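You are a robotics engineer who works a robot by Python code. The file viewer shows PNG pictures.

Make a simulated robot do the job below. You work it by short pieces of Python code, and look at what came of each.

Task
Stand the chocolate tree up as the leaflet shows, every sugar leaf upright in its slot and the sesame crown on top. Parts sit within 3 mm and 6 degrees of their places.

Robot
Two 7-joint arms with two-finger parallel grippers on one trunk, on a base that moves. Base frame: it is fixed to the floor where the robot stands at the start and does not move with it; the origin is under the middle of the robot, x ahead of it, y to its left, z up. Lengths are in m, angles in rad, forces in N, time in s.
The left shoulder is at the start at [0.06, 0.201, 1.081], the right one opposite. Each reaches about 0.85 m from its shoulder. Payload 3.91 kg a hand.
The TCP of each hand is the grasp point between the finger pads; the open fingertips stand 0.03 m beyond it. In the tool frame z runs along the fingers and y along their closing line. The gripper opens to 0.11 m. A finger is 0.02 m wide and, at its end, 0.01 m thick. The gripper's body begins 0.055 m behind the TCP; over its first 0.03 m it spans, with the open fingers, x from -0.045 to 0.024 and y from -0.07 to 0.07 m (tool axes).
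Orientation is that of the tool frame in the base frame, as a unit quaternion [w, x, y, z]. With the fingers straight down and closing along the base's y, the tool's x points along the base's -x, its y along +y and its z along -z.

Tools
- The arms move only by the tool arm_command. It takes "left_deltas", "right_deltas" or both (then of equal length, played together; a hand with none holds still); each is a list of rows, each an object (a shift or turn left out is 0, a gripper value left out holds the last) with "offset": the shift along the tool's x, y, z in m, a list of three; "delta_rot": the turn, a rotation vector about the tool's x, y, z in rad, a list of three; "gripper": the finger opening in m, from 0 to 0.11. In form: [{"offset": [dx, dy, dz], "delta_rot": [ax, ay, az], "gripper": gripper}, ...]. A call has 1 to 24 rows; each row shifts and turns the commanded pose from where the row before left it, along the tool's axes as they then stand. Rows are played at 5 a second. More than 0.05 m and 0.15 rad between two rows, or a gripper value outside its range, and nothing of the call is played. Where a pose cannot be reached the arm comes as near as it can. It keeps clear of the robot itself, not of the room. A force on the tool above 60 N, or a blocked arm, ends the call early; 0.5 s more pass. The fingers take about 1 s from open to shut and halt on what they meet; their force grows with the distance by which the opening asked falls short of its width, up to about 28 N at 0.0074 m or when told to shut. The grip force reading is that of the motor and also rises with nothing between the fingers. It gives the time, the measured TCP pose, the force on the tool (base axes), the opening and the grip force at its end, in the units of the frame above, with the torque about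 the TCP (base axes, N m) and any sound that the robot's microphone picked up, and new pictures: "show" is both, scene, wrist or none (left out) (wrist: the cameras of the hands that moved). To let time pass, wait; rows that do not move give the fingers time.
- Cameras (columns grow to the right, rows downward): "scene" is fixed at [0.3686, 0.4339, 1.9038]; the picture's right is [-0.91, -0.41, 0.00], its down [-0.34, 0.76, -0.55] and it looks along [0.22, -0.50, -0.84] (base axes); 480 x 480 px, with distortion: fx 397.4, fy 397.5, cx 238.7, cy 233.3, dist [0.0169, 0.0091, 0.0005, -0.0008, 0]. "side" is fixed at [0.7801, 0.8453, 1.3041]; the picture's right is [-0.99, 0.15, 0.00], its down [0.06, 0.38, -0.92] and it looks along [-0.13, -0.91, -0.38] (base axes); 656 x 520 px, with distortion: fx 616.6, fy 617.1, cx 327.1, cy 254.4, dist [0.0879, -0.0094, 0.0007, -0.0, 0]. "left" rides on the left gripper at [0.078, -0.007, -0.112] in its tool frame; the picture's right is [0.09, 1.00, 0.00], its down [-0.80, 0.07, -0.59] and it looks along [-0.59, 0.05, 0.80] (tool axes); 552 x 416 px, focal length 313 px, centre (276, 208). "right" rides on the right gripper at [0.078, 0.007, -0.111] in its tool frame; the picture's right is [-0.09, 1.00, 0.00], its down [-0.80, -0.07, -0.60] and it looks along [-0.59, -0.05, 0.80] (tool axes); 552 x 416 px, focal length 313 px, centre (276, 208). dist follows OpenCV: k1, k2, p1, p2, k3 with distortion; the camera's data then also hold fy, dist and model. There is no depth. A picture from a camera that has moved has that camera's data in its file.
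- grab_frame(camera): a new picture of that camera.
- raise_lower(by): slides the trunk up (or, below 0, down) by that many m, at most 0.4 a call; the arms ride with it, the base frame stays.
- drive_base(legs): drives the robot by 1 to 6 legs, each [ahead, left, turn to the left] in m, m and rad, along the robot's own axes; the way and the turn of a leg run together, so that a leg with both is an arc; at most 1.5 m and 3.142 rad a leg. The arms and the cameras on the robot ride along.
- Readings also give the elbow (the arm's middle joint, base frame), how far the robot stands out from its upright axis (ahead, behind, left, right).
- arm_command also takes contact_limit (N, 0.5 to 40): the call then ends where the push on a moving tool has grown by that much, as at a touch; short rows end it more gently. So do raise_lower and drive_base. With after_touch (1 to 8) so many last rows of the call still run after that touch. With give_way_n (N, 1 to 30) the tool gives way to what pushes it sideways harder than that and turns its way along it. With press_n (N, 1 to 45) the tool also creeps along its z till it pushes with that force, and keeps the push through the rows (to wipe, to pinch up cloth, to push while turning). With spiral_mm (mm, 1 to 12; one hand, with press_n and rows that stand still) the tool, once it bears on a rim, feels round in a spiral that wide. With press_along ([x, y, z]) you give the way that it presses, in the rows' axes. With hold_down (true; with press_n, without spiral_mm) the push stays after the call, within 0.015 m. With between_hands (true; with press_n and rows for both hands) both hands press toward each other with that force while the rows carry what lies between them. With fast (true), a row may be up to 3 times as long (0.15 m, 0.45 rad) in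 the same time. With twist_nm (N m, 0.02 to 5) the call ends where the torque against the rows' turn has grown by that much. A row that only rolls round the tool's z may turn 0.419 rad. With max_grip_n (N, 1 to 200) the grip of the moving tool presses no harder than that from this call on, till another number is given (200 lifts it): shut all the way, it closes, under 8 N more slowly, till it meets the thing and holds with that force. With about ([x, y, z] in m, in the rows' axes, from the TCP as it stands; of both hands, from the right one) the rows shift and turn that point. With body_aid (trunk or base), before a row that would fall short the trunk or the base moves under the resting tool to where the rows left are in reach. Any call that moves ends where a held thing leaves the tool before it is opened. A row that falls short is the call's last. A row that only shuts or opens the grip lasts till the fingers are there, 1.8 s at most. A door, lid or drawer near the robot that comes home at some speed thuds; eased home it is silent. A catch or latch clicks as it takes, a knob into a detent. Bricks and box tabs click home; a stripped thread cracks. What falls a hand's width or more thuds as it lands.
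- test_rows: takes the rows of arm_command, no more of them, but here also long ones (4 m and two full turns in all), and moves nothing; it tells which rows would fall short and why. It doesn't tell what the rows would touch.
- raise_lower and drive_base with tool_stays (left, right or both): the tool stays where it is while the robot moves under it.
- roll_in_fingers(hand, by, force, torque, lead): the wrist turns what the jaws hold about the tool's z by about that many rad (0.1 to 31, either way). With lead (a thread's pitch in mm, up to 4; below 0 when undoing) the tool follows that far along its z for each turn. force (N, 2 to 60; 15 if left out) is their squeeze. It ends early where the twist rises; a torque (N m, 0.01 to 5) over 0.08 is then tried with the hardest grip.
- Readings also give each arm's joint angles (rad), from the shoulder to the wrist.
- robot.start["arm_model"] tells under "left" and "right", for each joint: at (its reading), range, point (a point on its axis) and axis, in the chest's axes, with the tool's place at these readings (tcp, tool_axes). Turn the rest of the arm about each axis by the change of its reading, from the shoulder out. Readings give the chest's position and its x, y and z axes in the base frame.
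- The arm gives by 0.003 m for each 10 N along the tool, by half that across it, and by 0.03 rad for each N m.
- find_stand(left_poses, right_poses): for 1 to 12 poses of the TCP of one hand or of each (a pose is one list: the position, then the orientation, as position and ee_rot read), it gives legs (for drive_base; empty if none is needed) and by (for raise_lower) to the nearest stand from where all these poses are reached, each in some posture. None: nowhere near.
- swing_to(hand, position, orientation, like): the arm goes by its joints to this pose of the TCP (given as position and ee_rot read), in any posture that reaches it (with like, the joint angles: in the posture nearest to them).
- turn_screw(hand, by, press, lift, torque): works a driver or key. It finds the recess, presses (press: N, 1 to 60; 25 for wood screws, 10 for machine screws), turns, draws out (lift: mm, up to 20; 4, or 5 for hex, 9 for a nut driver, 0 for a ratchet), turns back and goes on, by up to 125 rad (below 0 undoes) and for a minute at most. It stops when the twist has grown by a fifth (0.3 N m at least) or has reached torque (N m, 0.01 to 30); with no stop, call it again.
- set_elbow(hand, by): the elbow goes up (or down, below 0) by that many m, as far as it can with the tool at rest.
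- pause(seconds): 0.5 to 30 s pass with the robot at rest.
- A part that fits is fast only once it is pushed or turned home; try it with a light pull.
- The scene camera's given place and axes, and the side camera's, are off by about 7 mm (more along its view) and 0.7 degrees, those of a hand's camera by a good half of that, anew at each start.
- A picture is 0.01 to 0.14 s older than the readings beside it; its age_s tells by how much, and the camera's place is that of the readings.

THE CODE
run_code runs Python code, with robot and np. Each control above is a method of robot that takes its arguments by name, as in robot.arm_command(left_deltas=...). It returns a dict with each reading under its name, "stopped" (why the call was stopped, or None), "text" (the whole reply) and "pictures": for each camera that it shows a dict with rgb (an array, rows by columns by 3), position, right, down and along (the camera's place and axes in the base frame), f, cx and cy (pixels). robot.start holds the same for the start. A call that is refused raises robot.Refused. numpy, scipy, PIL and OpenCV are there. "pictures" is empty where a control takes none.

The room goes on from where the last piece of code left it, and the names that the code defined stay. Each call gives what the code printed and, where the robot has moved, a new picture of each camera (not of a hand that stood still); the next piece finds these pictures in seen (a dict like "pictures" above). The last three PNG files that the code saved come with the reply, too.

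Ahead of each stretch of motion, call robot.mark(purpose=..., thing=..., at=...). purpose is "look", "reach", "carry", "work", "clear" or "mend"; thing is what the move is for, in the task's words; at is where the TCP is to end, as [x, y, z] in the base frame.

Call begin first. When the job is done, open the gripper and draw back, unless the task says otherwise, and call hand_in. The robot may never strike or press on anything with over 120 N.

Request:
begin()

```text
The code runs in /workdir/runs/start0.
time_s: 0.0
left_position: [0.371, -0.0694, 1.1718]
left_ee_rot: [0.0, -0.001, 1.0, 0.0]
left_ft_force: [-0.6, -0.2, -0.9]
left_moment: [0.02, 0.01, 0.0]
left_grip_width: 0.1098
left_grasp_force: 0.0
left_joint angles: [-0.853, 0.55, 0.002, 1.353, -0.229, 1.508, 0.899]
left_elbow: [0.1772, 0.1738, 1.396]
right_position: [0.1821, -0.5679, 1.1449]
right_ee_rot: [-0.001, 0.0, 1.0, 0.001]
right_ft_force: [0.0, -0.4, 1.0]
right_moment: [-0.01, -0.03, 0.01]
right_grip_width: 0.11
right_grasp_force: 0.1
right_joint angles: [0.543, -0.108, -0.506, 1.525, -0.225, 1.405, -1.052]
right_elbow: [0.029, -0.2991, 1.4047]
trunk travel left (down, up): [-0.525, 0.065]
robot x, y, heading: [-0.0012, 0.0028, 0.004]
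stands out: [0.424, 0.287, 0.297, 0.638]
chest position: [0.0015, -0.0004, 1.081]
chest axes: [[1.0, 0.0, -0.001], [0.0, 1.0, 0.0012], [0.001, -0.0012, 1.0]]
at 0 s; pictures: scene, right, left, side
```

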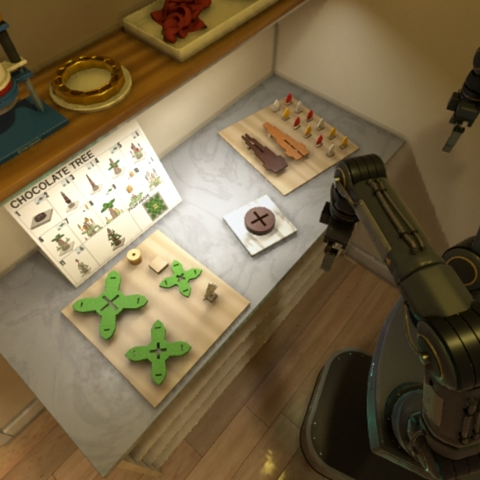

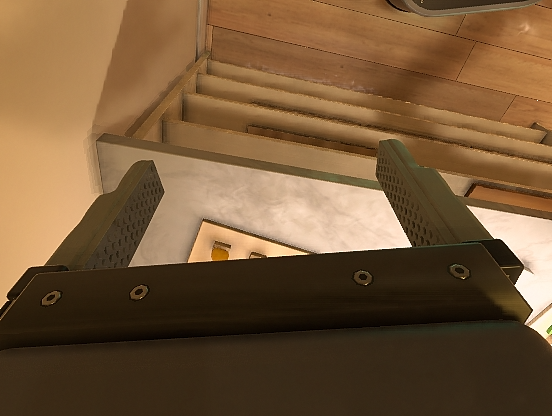

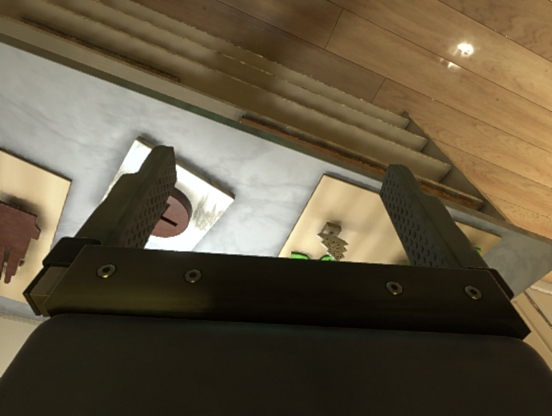

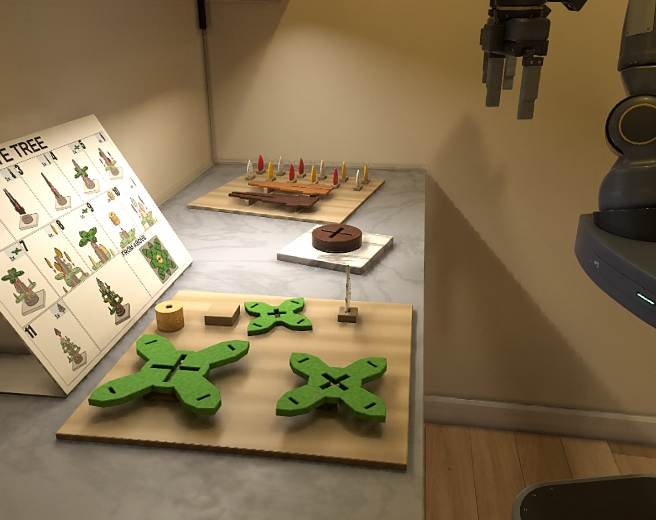

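```python
from PIL import Image
import cv2, os, json
print(os.getcwd()); print(robot.start.keys())
P=robot.start['pictures']
for k,v in P.items():
    print(k,{a:(b if a!='rgb' else b.shape) for a,b in v.items()})
print(robot.start['arm_model'])
def crop(img,box,s,name,interp=cv2.INTER_CUBIC):
    x0,y0,x1,y1=box
    c=cv2.resize(img[y0:y1,x0:x1],None,fx=s,fy=s,interpolation=interp)
    Image.fromarray(c).save(name)
crop(P['scene']['rgb'],(0,110,200,300),5,'a.png')
crop(P['side']['rgb'],(0,100,210,400),4,'b.png')
```

```text
/workdir/runs/start0
dict_keys(['stopped', 'text', 'time_s', 'left_position', 'left_ee_rot', 'left_ft_force', 'left_moment', 'left_grip_width', 'left_grasp_force', 'left_joint angles', 'left_elbow', 'right_position', 'right_ee_rot', 'right_ft_force', 'right_moment', 'right_grip_width', 'right_grasp_force', 'right_joint angles', 'right_elbow', 'trunk travel left (down, up)', 'robot x, y, heading', 'stands out', 'chest position', 'chest axes', 'pictures', 'arm_model'])
scene {'position': array([0.3686, 0.4339, 1.9038]), 'right': array([-0.9118, -0.4107,  0.    ]), 'down': array([-0.3443,  0.7644, -0.5451]), 'along': array([ 0.2239, -0.497 , -0.8383]), 'f': 397.4, 'cx': 238.7, 'cy': 233.3, 'fy': 397.5, 'dist': array([ 0.0169,  0.0091,  0.0005, -0.0008,  0.    ]), 'model': 'radial', 'age_s': 0.091, 'rgb': (480, 480, 3)}
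right {'position': array([ 0.105 , -0.5606,  1.256 ]), 'right': array([0.0876, 0.9961, 0.0017]), 'down': array([ 0.8017, -0.0716,  0.5935]), 'along': array([ 0.5913, -0.0507, -0.8048]), 'f': 313.0, 'cx': 276.0, 'cy': 208.0, 'age_s': 0.046, 'rgb': (416, 552, 3)}
left {'position': array([ 0.2941, -0.0758,  1.284 ]), 'right': array([-0.0871,  0.9962,  0.0017]), 'down': array([0.8002, 0.069 , 0.5958]), 'along': array([ 0.5933,  0.0533, -0.8032]), 'f': 313.0, 'cx': 276.0, 'cy': 208.0, 'age_s': 0.023, 'rgb': (416, 552, 3)}
side {'position': array([0.7801, 0.8453, 1.3041]), 'right': array([-0.9893,  0.1456,  0.    ]), 'down': array([ 0.0554,  0.3765, -0.9247]), 'along': array([-0.1347, -0.9149, -0.3806]), 'f': 616.6, 'cx': 327.1, 'cy': 254.4, 'fy': 617.1, 'dist': array([ 0.0879, -0.0094,  0.0007, -0.    ,  0.    ]), 'model': 'radial', 'age_s': 0.071, 'rgb': (520, 656, 3)}
{'left': {'at': [-0.85329, 0.5496, 0.00087, 1.35333, -0.22794, 1.50849, 0.89937], 'range': [[-2.25147, 2.25147], [-1.46608, 2.05949], [-2.56563, 2.56563], [0.03491, 2.6529], [-2.86234, 2.86234], [-2.00713, 2.00713], [-3.00197, 3.00197]], 'point': [[0.0591, 0.1474, -0.1511], [0.059, 0.2028, 0.0], [0.0937, 0.195, 0.095], [0.1748, 0.177, 0.3165], [0.2368, 0.099, 0.3105], [0.3685, -0.0668, 0.2977], [0.3686, -0.067, 0.2277]], 'axis': [[-0.0009, 0.3441, 0.939], [0.7537, 0.6173, -0.2255], [-0.3426, 0.0762, -0.9364], [0.7542, 0.6166, -0.2257], [-0.6209, 0.7815, 0.0603], [0.783, 0.6221, -0.0002], [-0.0011, 0.0016, 1.0]], 'slides': [False, False, False, False, False, False, False], 'tcp': [0.3687, -0.0672, 0.0927], 'tool_axes': [[-1.0, 0.0001, -0.0011], [0.0001, 1.0, -0.0016], [0.0011, -0.0016, -1.0]]}, 'right': {'at': [0.54332, -0.10804, -0.50649, 1.52577, -0.2255, 1.40499, -1.05226], 'range': [[-2.25147, 2.25147], [-1.46608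, 2.05949], [-2.56563, 2.56563], [0.03491, 2.6529], [-2.86234, 2.86234], [-2.00713, 2.00713], [-3.00197, 3.00197]], 'point': [[0.0591, -0.1451, -0.1507], [0.059, -0.2001, 0.0005], [0.0495, -0.2292, 0.0972], [0.0275, -0.2972, 0.3227], [0.0763, -0.3827, 0.3064], [0.18, -0.5645, 0.2718], [0.1801, -0.5646, 0.2018]], 'axis': [[0.0009, 0.3417, -0.9398], [0.5167, 0.8045, 0.293], [-0.0932, -0.2874, 0.9533], [0.8647, 0.4514, 0.2206], [0.489, -0.8569, -0.1633], [0.8686, 0.4956, 0.0001], [0.001, -0.0015, -1.0]], 'slides': [False, False, False, False, False, False, False], 'tcp': [0.1802, -0.5648, 0.0668], 'tool_axes': [[-1.0, -0.0001, -0.001], [-0.0001, 1.0, -0.0015], [0.001, -0.0015, -1.0]]}}
at 0 s; pictures: a.png, b.png
```

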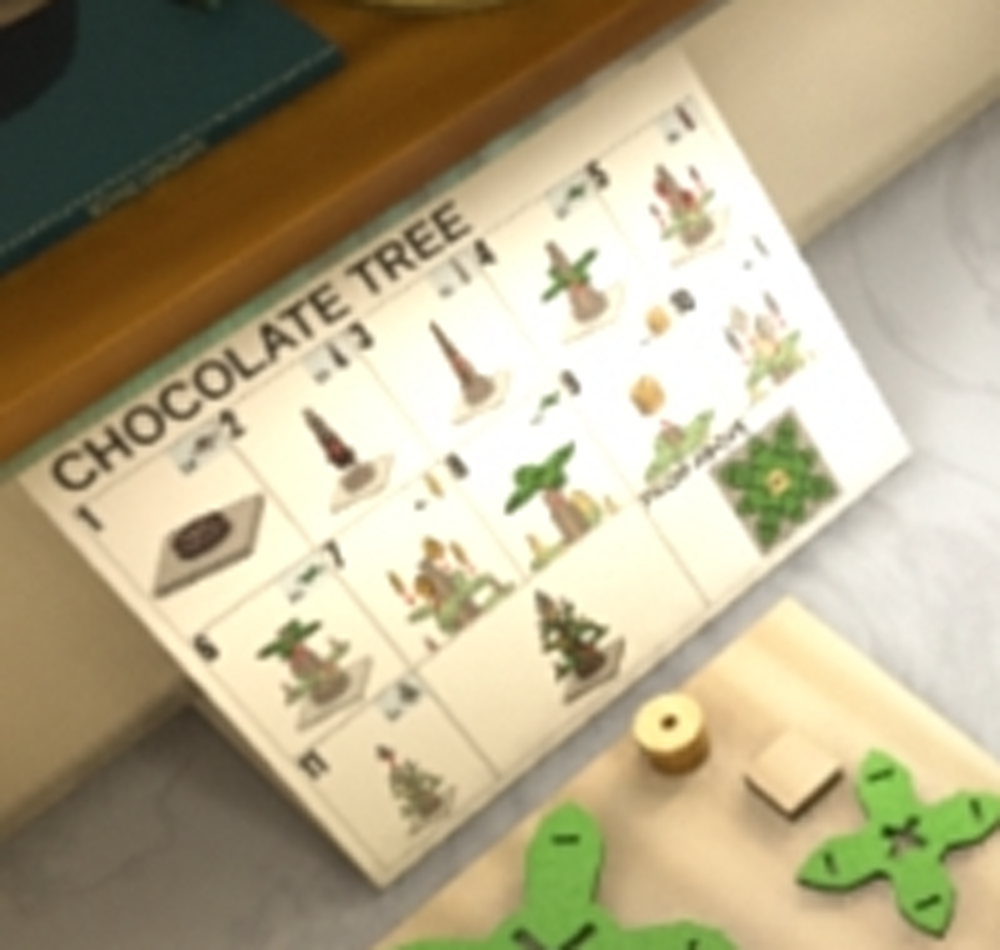

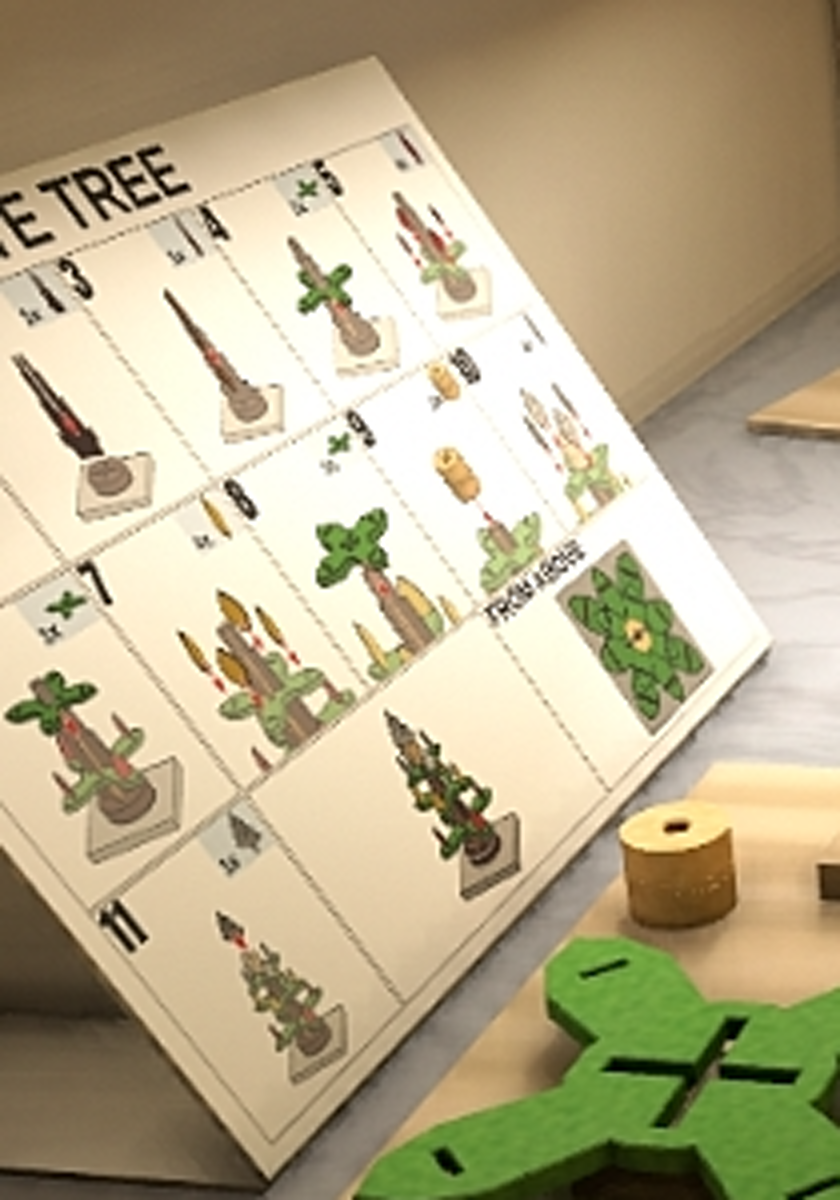

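```python
def grab(cam,n=1):
    ims=[]
    for i in range(n):
        r=robot.grab_frame(camera=cam)
        p=r['pictures'][cam] if 'pictures' in r else r
        ims.append(p['rgb'].astype(np.float32))
    p=dict(p); p['rgb']=np.clip(np.mean(ims,0)+.5,0,255).astype(np.uint8)
    return p
S0=grab('scene',8); D0=grab('side',8)
print(S0.keys())
crop(S0['rgb'],(50,220,260,410),5,'a.png',cv2.INTER_LANCZOS4)
crop(S0['rgb'],(205,70,375,265),5,'b.png',cv2.INTER_LANCZOS4)
crop(D0['rgb'],(180,140,420,280),5,'c.png',cv2.INTER_LANCZOS4)
```

```text
dict_keys(['position', 'right', 'down', 'along', 'f', 'cx', 'cy', 'fy', 'dist', 'model', 'age_s', 'rgb'])
at 0 s; pictures: a.png, b.png, c.png
```

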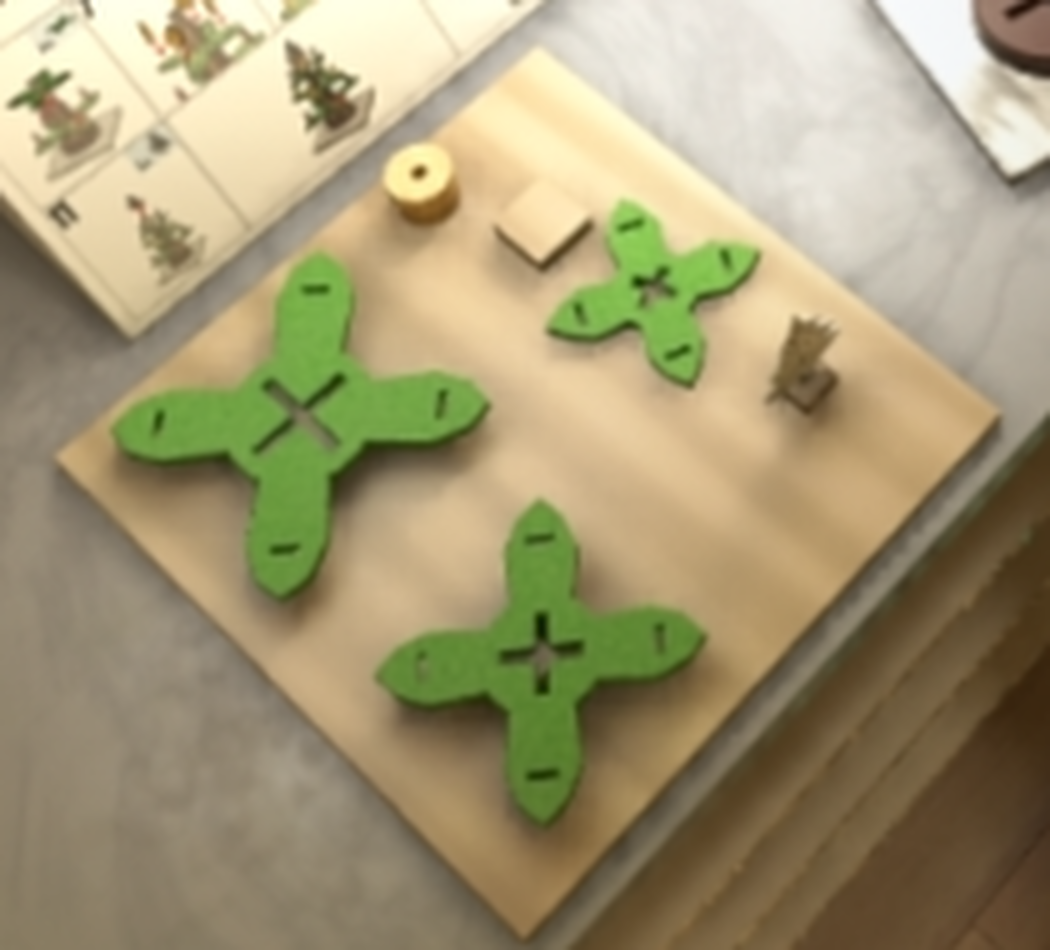

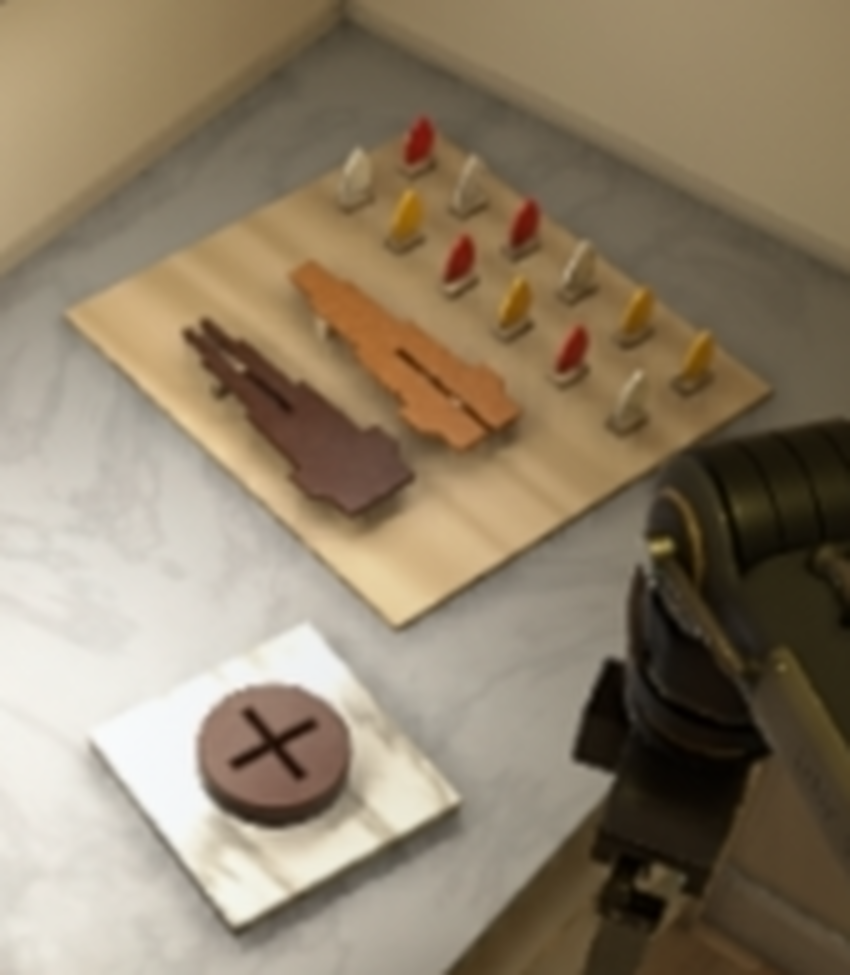

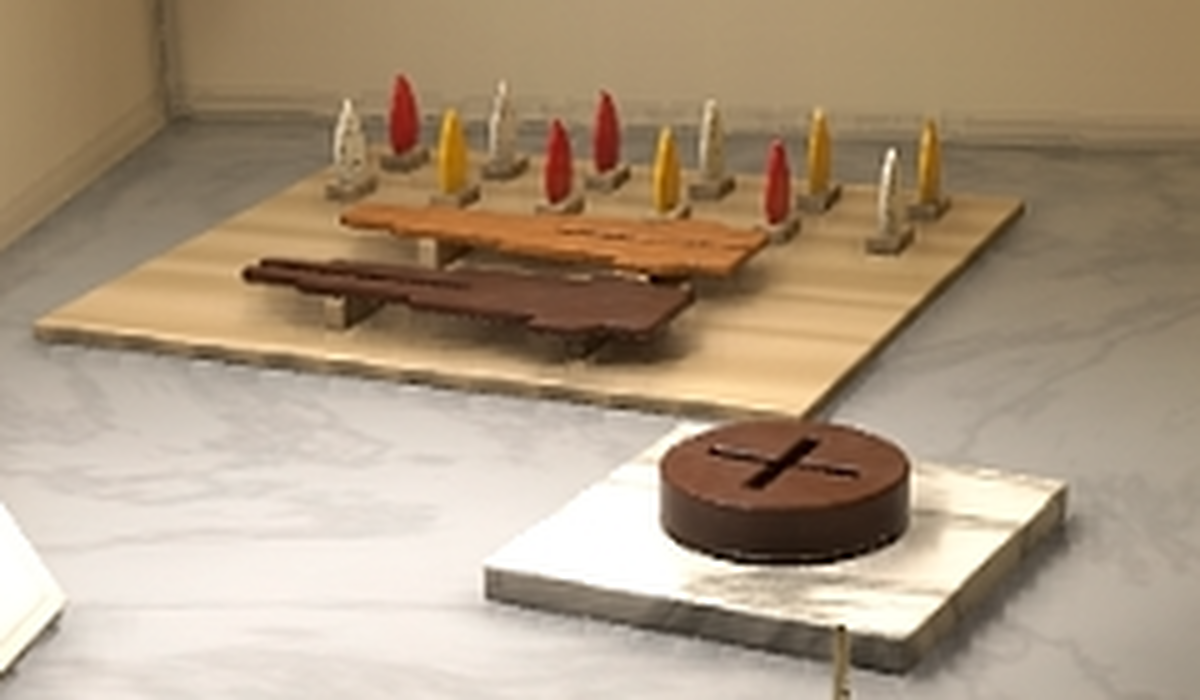

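```python
crop(D0['rgb'],(50,255,430,475),3.4,'a.png',cv2.INTER_LANCZOS4)
def ray(c,uv):
    uv=np.atleast_2d(np.array(uv,float))
    if 'dist' in c and c['dist'] is not None:
        K=np.array([[c['f'],0,c['cx']],[0,c.get('fy',c['f']),c['cy']],[0,0,1]])
        n=cv2.undistortPoints(uv.reshape(-1,1,2),K,np.array(c['dist'],float)).reshape(-1,2)
    else:
        n=(uv-[c['cx'],c['cy']])/c['f']
    d=n[:,:1]*c['right']+n[:,1:]*c['down']+c['along']
    return d/np.linalg.norm(d,axis=1,keepdims=True)
def proj(c,X):
    X=np.atleast_2d(np.array(X,float))-c['position']
    z=X@c['along']; x=X@c['right']/z; y=X@c['down']/z
    if 'dist' in c and c['dist'] is not None:
        k1,k2,p1,p2,k3=c['dist']; r2=x*x+y*y
        g=1+k1*r2+k2*r2*r2+k3*r2**3
        x,y=x*g+2*p1*x*y+p2*(r2+2*x*x), y*g+p1*(r2+2*y*y)+2*p2*x*y
    return np.stack([c['f']*x+c['cx'],c.get('fy',c['f'])*y+c['cy']],1)
def onz(c,uv,z):
    d=ray(c,uv); t=(z-c['position'][2])/d[:,2]
    return c['position']+d*t[:,None]
def tri(obs):
    A=np.zeros((3,3));b=np.zeros(3)
    for c,uv in obs:
        d=ray(c,uv)[0]; M=np.eye(3)-np.outer(d,d); A+=M;b+=M@c['position']
    X=np.linalg.solve(A,b)
    return X,[np.round(proj(c,X)[0]-uv,1) for c,uv in obs]
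def un(p,box,s): return (np.array(p,float)+.5)/s-.5+np.array(box[:2])
np.set_printoptions(precision=4,suppress=True,linewidth=160)
sa=lambda p:un(p,(50,220),5); sb=lambda p:un(p,(205,70),5); dc=lambda p:un(p,(180,140),5)
print('base ctr',tri([(S0,sb((274,742))),(D0,dc((783,463)))]))
print('board R c1',tri([(S0,sb((66,316))),(D0,dc((34,325)))]))
print('board R c2',tri([(S0,sb((397,626))),(D0,dc((803,417)))]))
print('board R c3',tri([(S0,sb((773,388))),(D0,dc((1025,201)))]))
print('marble',tri([(S0,sb((89,739))),(D0,dc((485,567)))]))
print('marble',tri([(S0,sb((236,927))),(D0,dc((908,641)))]))
print('marble',tri([(S0,sb((461,801))),(D0,dc((1067,483)))]))
print('leaflet', tri([(S0,(182.3,200.3)),(D0,(193,262))]),tri([(S0,(76,287)),(D0,(67,394))]),tri([(S0,(135.5,119)),(D0,(93.5,114))]))
```

```text
base ctr (array([ 0.6025, -0.2413,  0.8966]), [array([-0. , -0.1]), array([0.1, 0.1])])
board R c1 (array([ 0.9021, -0.5589,  0.8639]), [array([-0.2, -0.2]), array([0.4, 0.2])])
board R c2 (array([ 0.5712, -0.3838,  0.8639]), [array([0.1, 0.1]), array([-0.1, -0.1])])
board R c3 (array([ 0.4   , -0.6992,  0.8657]), [array([0.2, 0.1]), array([-0.3, -0.1])])
marble (array([ 0.7176, -0.2122,  0.8719]), [array([-0.3, -0.3]), array([0.7, 0.3])])
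marble (array([ 0.5769, -0.1235,  0.872 ]), [array([-0.1, -0.1]), array([0.2, 0.1])])
marble (array([ 0.4849, -0.2633,  0.8735]), [array([-0.1, -0.2]), array([0.3, 0.1])])
leaflet (array([ 0.8719, -0.2285,  0.8575]), [array([0.1, 0.1]), array([-0.1, -0.1])]) (array([0.9956, 0.175 , 0.8636]), [array([-0.1, -0.1]), array([0.3, 0.1])]) (array([ 1.0131, -0.2681,  1.1198]), [array([-0.5, -0.4]), array([1. , 0.6])])
at 0 s; pictures: a.png
```

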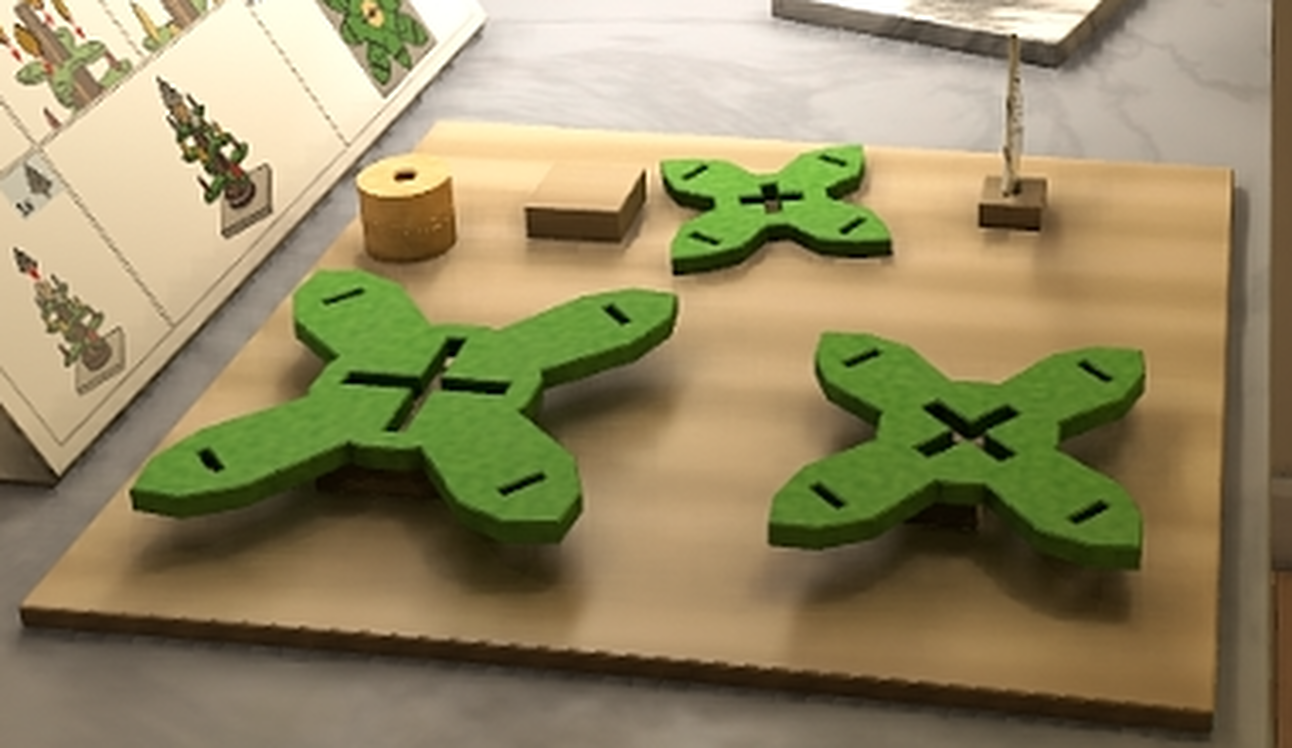

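```python
BR=np.array([0.8719,-0.2285,0.8575]);BL=np.array([0.9956,0.175,0.8636]);TR=np.array([1.0131,-0.2681,1.1198])
def rect(c,O,U,V,W,H,interp=cv2.INTER_LANCZOS4):
    u,v=np.meshgrid((np.arange(W)+.5)/W,(np.arange(H)+.5)/H)
    X=O+u[...,None]*U+v[...,None]*V
    p=proj(c,X.reshape(-1,3)).reshape(H,W,2).astype(np.float32)
    return cv2.remap(c['rgb'],p[...,0],p[...,1],interp)
TL=BL+TR-BR
Image.fromarray(rect(D0,TL,BR-BL,BR-TR,1500,1060)).save('a.png')
Image.fromarray(rect(S0,TL,BR-BL,BR-TR,1500,1060)).save('b.png')
```

```text
at 0 s; pictures: a.png, b.png
```

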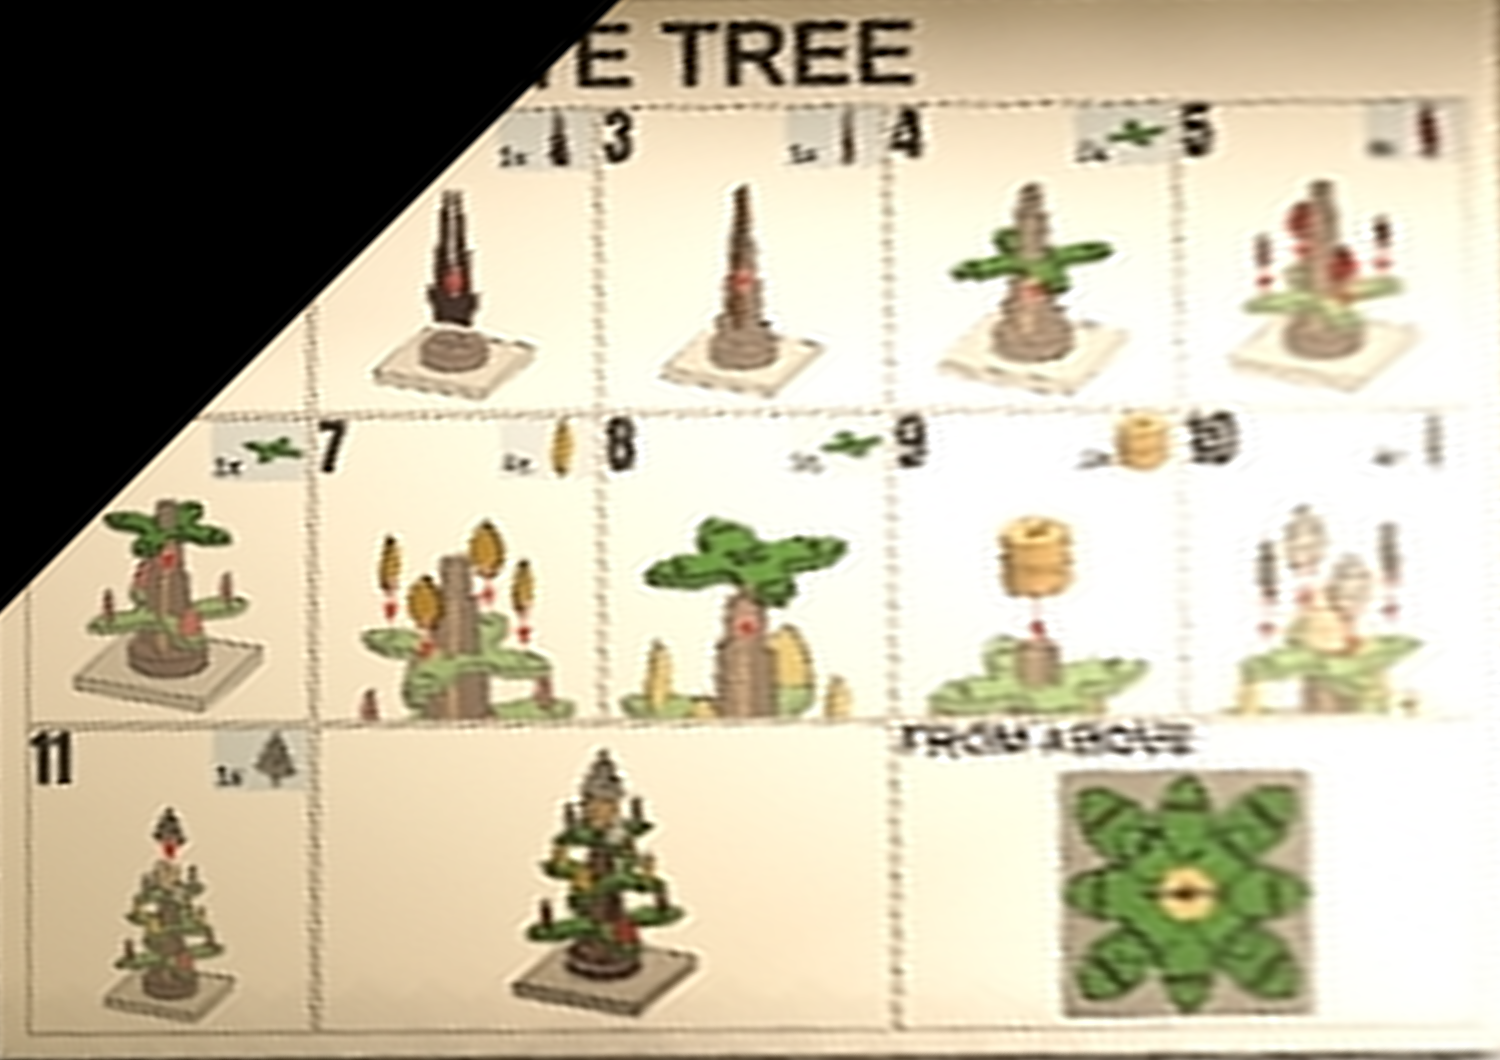

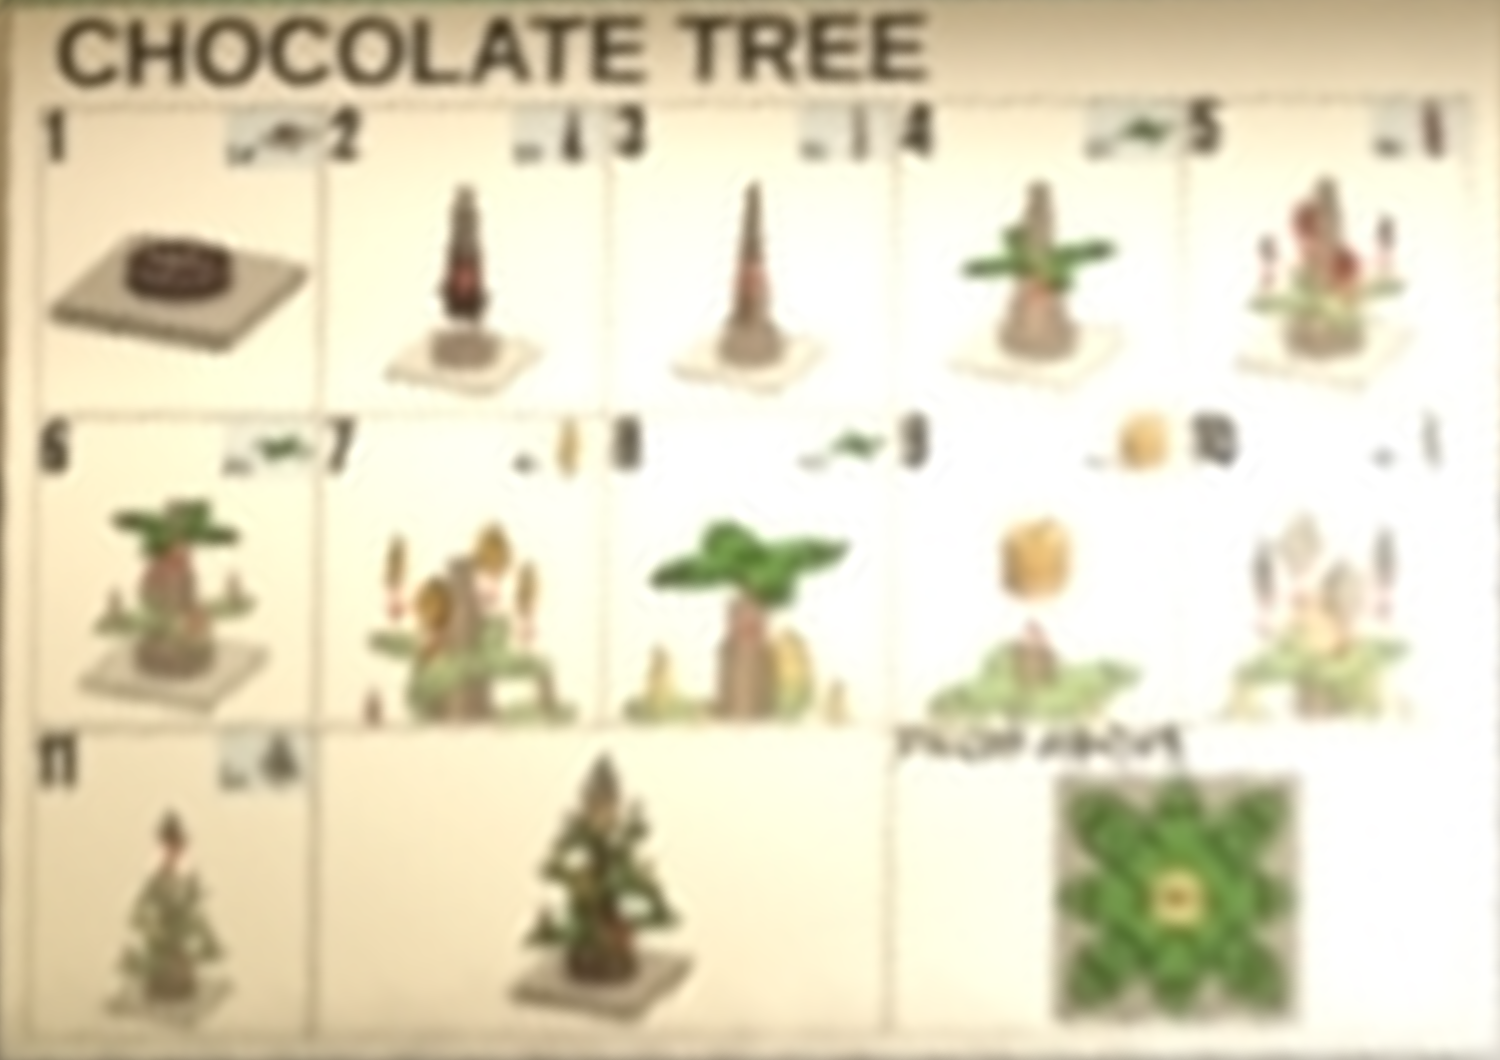

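```python
da=lambda p:un(p,(50,255),3.4)
def T(name,a,b):
    X,e=tri([(S0,a),(D0,b)]); print(name,X,e); return X
T('big ctr',sa((301,414)),da((425,381)))
T('big s1',sa((316,289)),da((343,297)))
T('big s2',sa((441,404)),da((618,315)))
T('big s3',sa((285,549)),da((523,485)))
T('big s4',sa((157,422)),da((211,461)))
T('mid ctr',sa((542,653)),da((968,430)))
T('mid s1',sa((539,538)),da((862,357)))
T('mid s2',sa((660,637)),da((1097,371)))
T('mid s3',sa((542,775)),da((1089,513)))
T('mid s4',sa((421,667)),da((829,495)))
T('sm ctr',sa((653,286)),da((770,197)))
T('sm s1',sa((630,224)),da((695,173)))
T('sm s2',sa((726,261)),da((833,161)))
T('sm s3',sa((678,353)),da((853,225)))
T('sm s4',sa((579,314)),da((704,238)))
T('cap',sa((419,173)),da((405,176)))
T('boardL',sa((55,458)),da((20,608)))
T('boardL',sa((525,938)),da((1214,714)))
T('boardL',sa((1001,413)),da((1233,170)))
T('boardL',sa((537,44)),da((434,122)))
T('corner',sb((345,20)),dc((178,120)))
T('dark tip',sb((196,324)),dc((253,266)))
T('dark tabL',sb((350,513)),dc((645,331)))
T('dark tabR',sb((413,476)),dc((693,291)))
T('light tip',sb((300,269)),dc((350,212)))
T('light tabL',sb((461,447)),dc((722,272)))
T('light tabR',sb((520,409)),dc((768,237)))
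T('light slot end',sb((398,350)),dc((557,230)))
T('dark slot end',sb((292,409)),dc((470,285)))
lv=[('w',(359,148),(347,98)),('y',(412,189),(451,107)),('r',(466,235),(558,117)),('y',(522,277),(667,126)),('r',(580,325),(778,138)),('w',(640,370),(892,146)),
('r',(425,116),(400,73)),('w',(476,155),(502,80)),('r',(531,197),(604,89)),('w',(587,240),(710,97)),('y',(648,286),(819,106)),('y',(708,330),(930,116))]
LV=[(c,T('leaf '+c,sb(a),dc(b))) for c,a,b in lv]
print('edge',onz(S0,[(104,476),(405,141),(320,237),(0,352)],0.857))
print('robot base', onz(S0,[(302,440),(318,375),(335,352),(370,352),(325,475)],0.2))
print('side', onz(D0,[(425,515),(426,170)],0.857))
```

```text
big ctr [0.8677 0.1821 0.8921] [array([-0.4, -0.3]), array([0.9, 0.4])]
big s1 [0.9038 0.1149 0.8907] [array([-0.3, -0.2]), array([0.7, 0.3])]
big s2 [0.8008 0.1462 0.8919] [array([-0.1, -0.1]), array([0.3, 0.1])]
big s3 [0.8316 0.2489 0.8913] [array([-0.2, -0.2]), array([0.5, 0.2])]
big s4 [0.935  0.2179 0.8915] [array([-0.,  0.]), array([-0. , -0.1])]
mid ctr [0.6815 0.241  0.8917] [array([-0.3, -0.4]), array([0.9, 0.4])]
mid s1 [0.7131 0.1898 0.8922] [array([-0.1, -0.1]), array([0.4, 0.2])]
mid s2 [0.6301 0.2095 0.8911] [array([-0.1, -0.1]), array([0.3, 0.1])]
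mid s3 [0.6504 0.2929 0.892 ] [array([-0.3, -0.3]), array([0.8, 0.4])]
mid s4 [0.7328 0.2725 0.8932] [array([-0.2, -0.2]), array([0.6, 0.3])]
sm ctr [0.7359 0.0295 0.8758] [array([-0.2, -0.1]), array([0.4, 0.2])]
sm s1 [ 0.7677 -0.0008  0.8749] [array([-0., -0.]), array([0.1, 0. ])]
sm s2 [ 0.7053 -0.0023  0.8752] [array([-0.1, -0.1]), array([0.3, 0.1])]
sm s3 [0.7027 0.0607 0.8761] [array([-0.2, -0.2]), array([0.5, 0.2])]
sm s4 [0.7657 0.0624 0.876 ] [array([-0.2, -0.2]), array([0.4, 0.2])]
cap [0.888  0.0295 0.8979] [array([-0.2, -0.2]), array([0.5, 0.2])]
boardL [0.9884 0.2523 0.866 ] [array([-0.3, -0.2]), array([0.8, 0.3])]
boardL [0.626  0.3582 0.8656] [array([-0.2, -0.3]), array([0.7, 0.3])]
boardL [0.5235 0.0152 0.8661] [array([-0.1, -0.2]), array([0.4, 0.1])]
boardL [ 0.8885 -0.094   0.8642] [array([-0.2, -0.1]), array([0.4, 0.2])]
corner [ 0.8464 -0.9892  0.8529] [array([0., 0.]), array([-0., -0.])]
dark tip [ 0.801  -0.5703  0.8849] [array([-0.1, -0.2]), array([0.3, 0.2])]
dark tabL [ 0.6312 -0.4457  0.8853] [array([-0., -0.]), array([0.1, 0. ])]
dark tabR [ 0.6034 -0.4925  0.8881] [array([-0. , -0.1]), array([0.1, 0.1])]
light tip [ 0.7533 -0.6542  0.8859] [array([-0.1, -0.1]), array([0.2, 0.1])]
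light tabL [ 0.5837 -0.5364  0.883 ] [array([-0.1, -0.1]), array([0.2, 0.1])]
light tabR [ 0.5559 -0.5838  0.886 ] [array([0.2, 0.2]), array([-0.4, -0.2])]
light slot end [ 0.6557 -0.6023  0.8878] [array([ 0., -0.]), array([0., 0.])]
dark slot end [ 0.7033 -0.5172  0.8878] [array([-0. , -0.1]), array([0.1, 0.1])]
leaf w [ 0.7504 -0.7612  0.9177] [array([-0., -0.]), array([0.1, 0. ])]
leaf y [ 0.6976 -0.7341  0.9177] [array([-0. , -0.1]), array([0.1, 0.1])]
leaf r [ 0.6444 -0.7031  0.918 ] [array([-0.1, -0.2]), array([0.3, 0.1])]
leaf y [ 0.5921 -0.6768  0.9183] [array([-0., -0.]), array([0., 0.])]
leaf r [ 0.5394 -0.6484  0.9172] [array([-0.1, -0.1]), array([0.1, 0.1])]
leaf w [ 0.4872 -0.6214  0.9183] [array([0.1, 0. ]), array([-0.1, -0. ])]
leaf r [ 0.7193 -0.8196  0.916 ] [array([-0.2, -0.2]), array([0.4, 0.2])]
leaf w [ 0.667  -0.7897  0.9179] [array([-0. , -0.1]), array([0.1, 0. ])]
leaf r [ 0.6145 -0.7625  0.9175] [array([-0.1, -0.1]), array([0.2, 0.1])]
leaf w [ 0.5619 -0.7334  0.9184] [array([-0.1, -0.1]), array([0.2, 0.1])]
leaf y [ 0.508  -0.7059  0.9181] [array([-0.2, -0.3]), array([0.4, 0.2])]
leaf y [ 0.4556 -0.6797  0.9177] [array([-0., -0.]), array([0.1, 0. ])]
edge [[ 0.6568  0.5252  0.857 ]
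 [ 0.2557 -0.8088  0.857 ]
 [ 0.4111 -0.2784  0.857 ]
 [ 1.0641  0.4053  0.857 ]]
robot base [[ 0.2186  0.1797  0.2   ]
 [ 0.2366 -0.0732  0.2   ]
 [ 0.1998 -0.1939  0.2   ]
 [ 0.0639 -0.2556  0.2   ]
 [ 0.1055  0.2515  0.2   ]]
side [[ 0.6244  0.4148  0.857 ]
 [ 0.2526 -0.8108  0.857 ]]
at 0 s; pictures: none, as the robot has not moved
```

```python
from scipy.spatial.transform import Rotation as Rot, Slerp
from scipy.optimize import least_squares
def q2R(q): return Rot.from_quat([q[1],q[2],q[3],q[0]]).as_matrix()
def R2q(R):
    q=Rot.from_matrix(R).as_quat(); return [float(q[3]),float(q[0]),float(q[1]),float(q[2])]
def Rz(a): return Rot.from_euler('z',a,degrees=True).as_matrix()
def Ry(a): return Rot.from_euler('y',a,degrees=True).as_matrix()
def Rx(a): return Rot.from_euler('x',a,degrees=True).as_matrix()
def hdir(a): return np.array([np.cos(np.radians(a)),np.sin(np.radians(a)),0])
def ori(xaz,tilt=0):
    """tool x (camera side) points to azimuth xaz; tilt>0: hand leans toward xaz (camera low), <0: leans away (camera high)"""
    x=hdir(xaz); z=np.array([0,0,-1.]); y=np.cross(z,x)
    R=np.stack([x,y,z],1)
    return R@Ry(-tilt)
print(ori(180,30))
def pose(p,R): return [float(v) for v in p]+R2q(R)
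for tilt in (0,30):
  for p in ([0.719,-0.82,0.915],[0.75,-0.761,0.915],[0.667,-0.79,0.915]):
    r=robot.find_stand(right_poses=[pose(p,ori(62,tilt))]); print(tilt,p,r['text'])
r=robot.find_stand(right_poses=[pose([0.719,-0.82,0.915],ori(62,30)),pose([0.6,-0.24,0.97],ori(130,30))]); print(r)
# shelf
n_=hdir(-16.8); t_=hdir(73.2)
for uv in [(0,197),(150,97),(300,3),(0,165),(150,78)]:
    for z in (1.3,1.35,1.4,1.45):
        X=onz(S0,uv,z)[0]; print(uv,z,round(X@n_,3),round(X@t_,3),end=' | ')
    print()
crop(S0['rgb'],(0,0,330,220),4,'a.png'); crop(S0['rgb'],(270,230,480,480),4,'b.png')
```

```text
[[-0.866  0.     0.5  ]
 [ 0.     1.    -0.   ]
 [-0.5    0.    -0.866]]
0 [0.719, -0.82, 0.915] legs: [[0.075, -0.375, 0.0], [0.0, 0.0, 0.262]]
by: 0.0
0 [0.75, -0.761, 0.915] legs: [[0.075, -0.375, 0.0], [0.0, 0.0, 0.262]]
by: 0.0
0 [0.667, -0.79, 0.915] legs: [[0.075, -0.375, 0.0], [0.0, 0.0, 0.262]]
by: 0.0
30 [0.719, -0.82, 0.915] legs: [[0.075, -0.375, 0.0], [0.0, 0.0, 0.524]]
by: -0.1
30 [0.75, -0.761, 0.915] legs: [[0.075, -0.375, 0.0], [0.0, 0.0, 1.047]]
by: 0.0
30 [0.667, -0.79, 0.915] legs: [[0.075, -0.375, 0.0], [0.0, 0.0, 0.524]]
by: -0.1
{'stopped': None, 'text': 'legs: [[0.075, -0.375, 0.0], [0.0, 0.0, 0.524]]\nby: -0.1', 'legs': [[0.075, -0.375, 0.0], [0.0, 0.0, 0.524]], 'by': -0.1, 'pictures': {}}
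(0, 197) 1.3 0.883 0.463 | (0, 197) 1.35 0.829 0.468 | (0, 197) 1.4 0.775 0.472 | (0, 197) 1.45 0.721 0.477 | 
(150, 97) 1.3 0.889 0.076 | (150, 97) 1.35 0.834 0.113 | (150, 97) 1.4 0.779 0.15 | (150, 97) 1.45 0.724 0.187 | 
(300, 3) 1.3 0.871 -0.487 | (300, 3) 1.35 0.818 -0.403 | (300, 3) 1.4 0.765 -0.32 | (300, 3) 1.45 0.711 -0.236 | 
(0, 165) 1.3 0.957 0.418 | (0, 165) 1.35 0.897 0.427 | (0, 165) 1.4 0.836 0.435 | (0, 165) 1.45 0.776 0.444 | 
(150, 78) 1.3 0.941 0.029 | (150, 78) 1.35 0.882 0.07 | (150, 78) 1.4 0.823 0.11 | (150, 78) 1.45 0.764 0.151 |
at 0 s; pictures: scene, side, a.png, b.png
```

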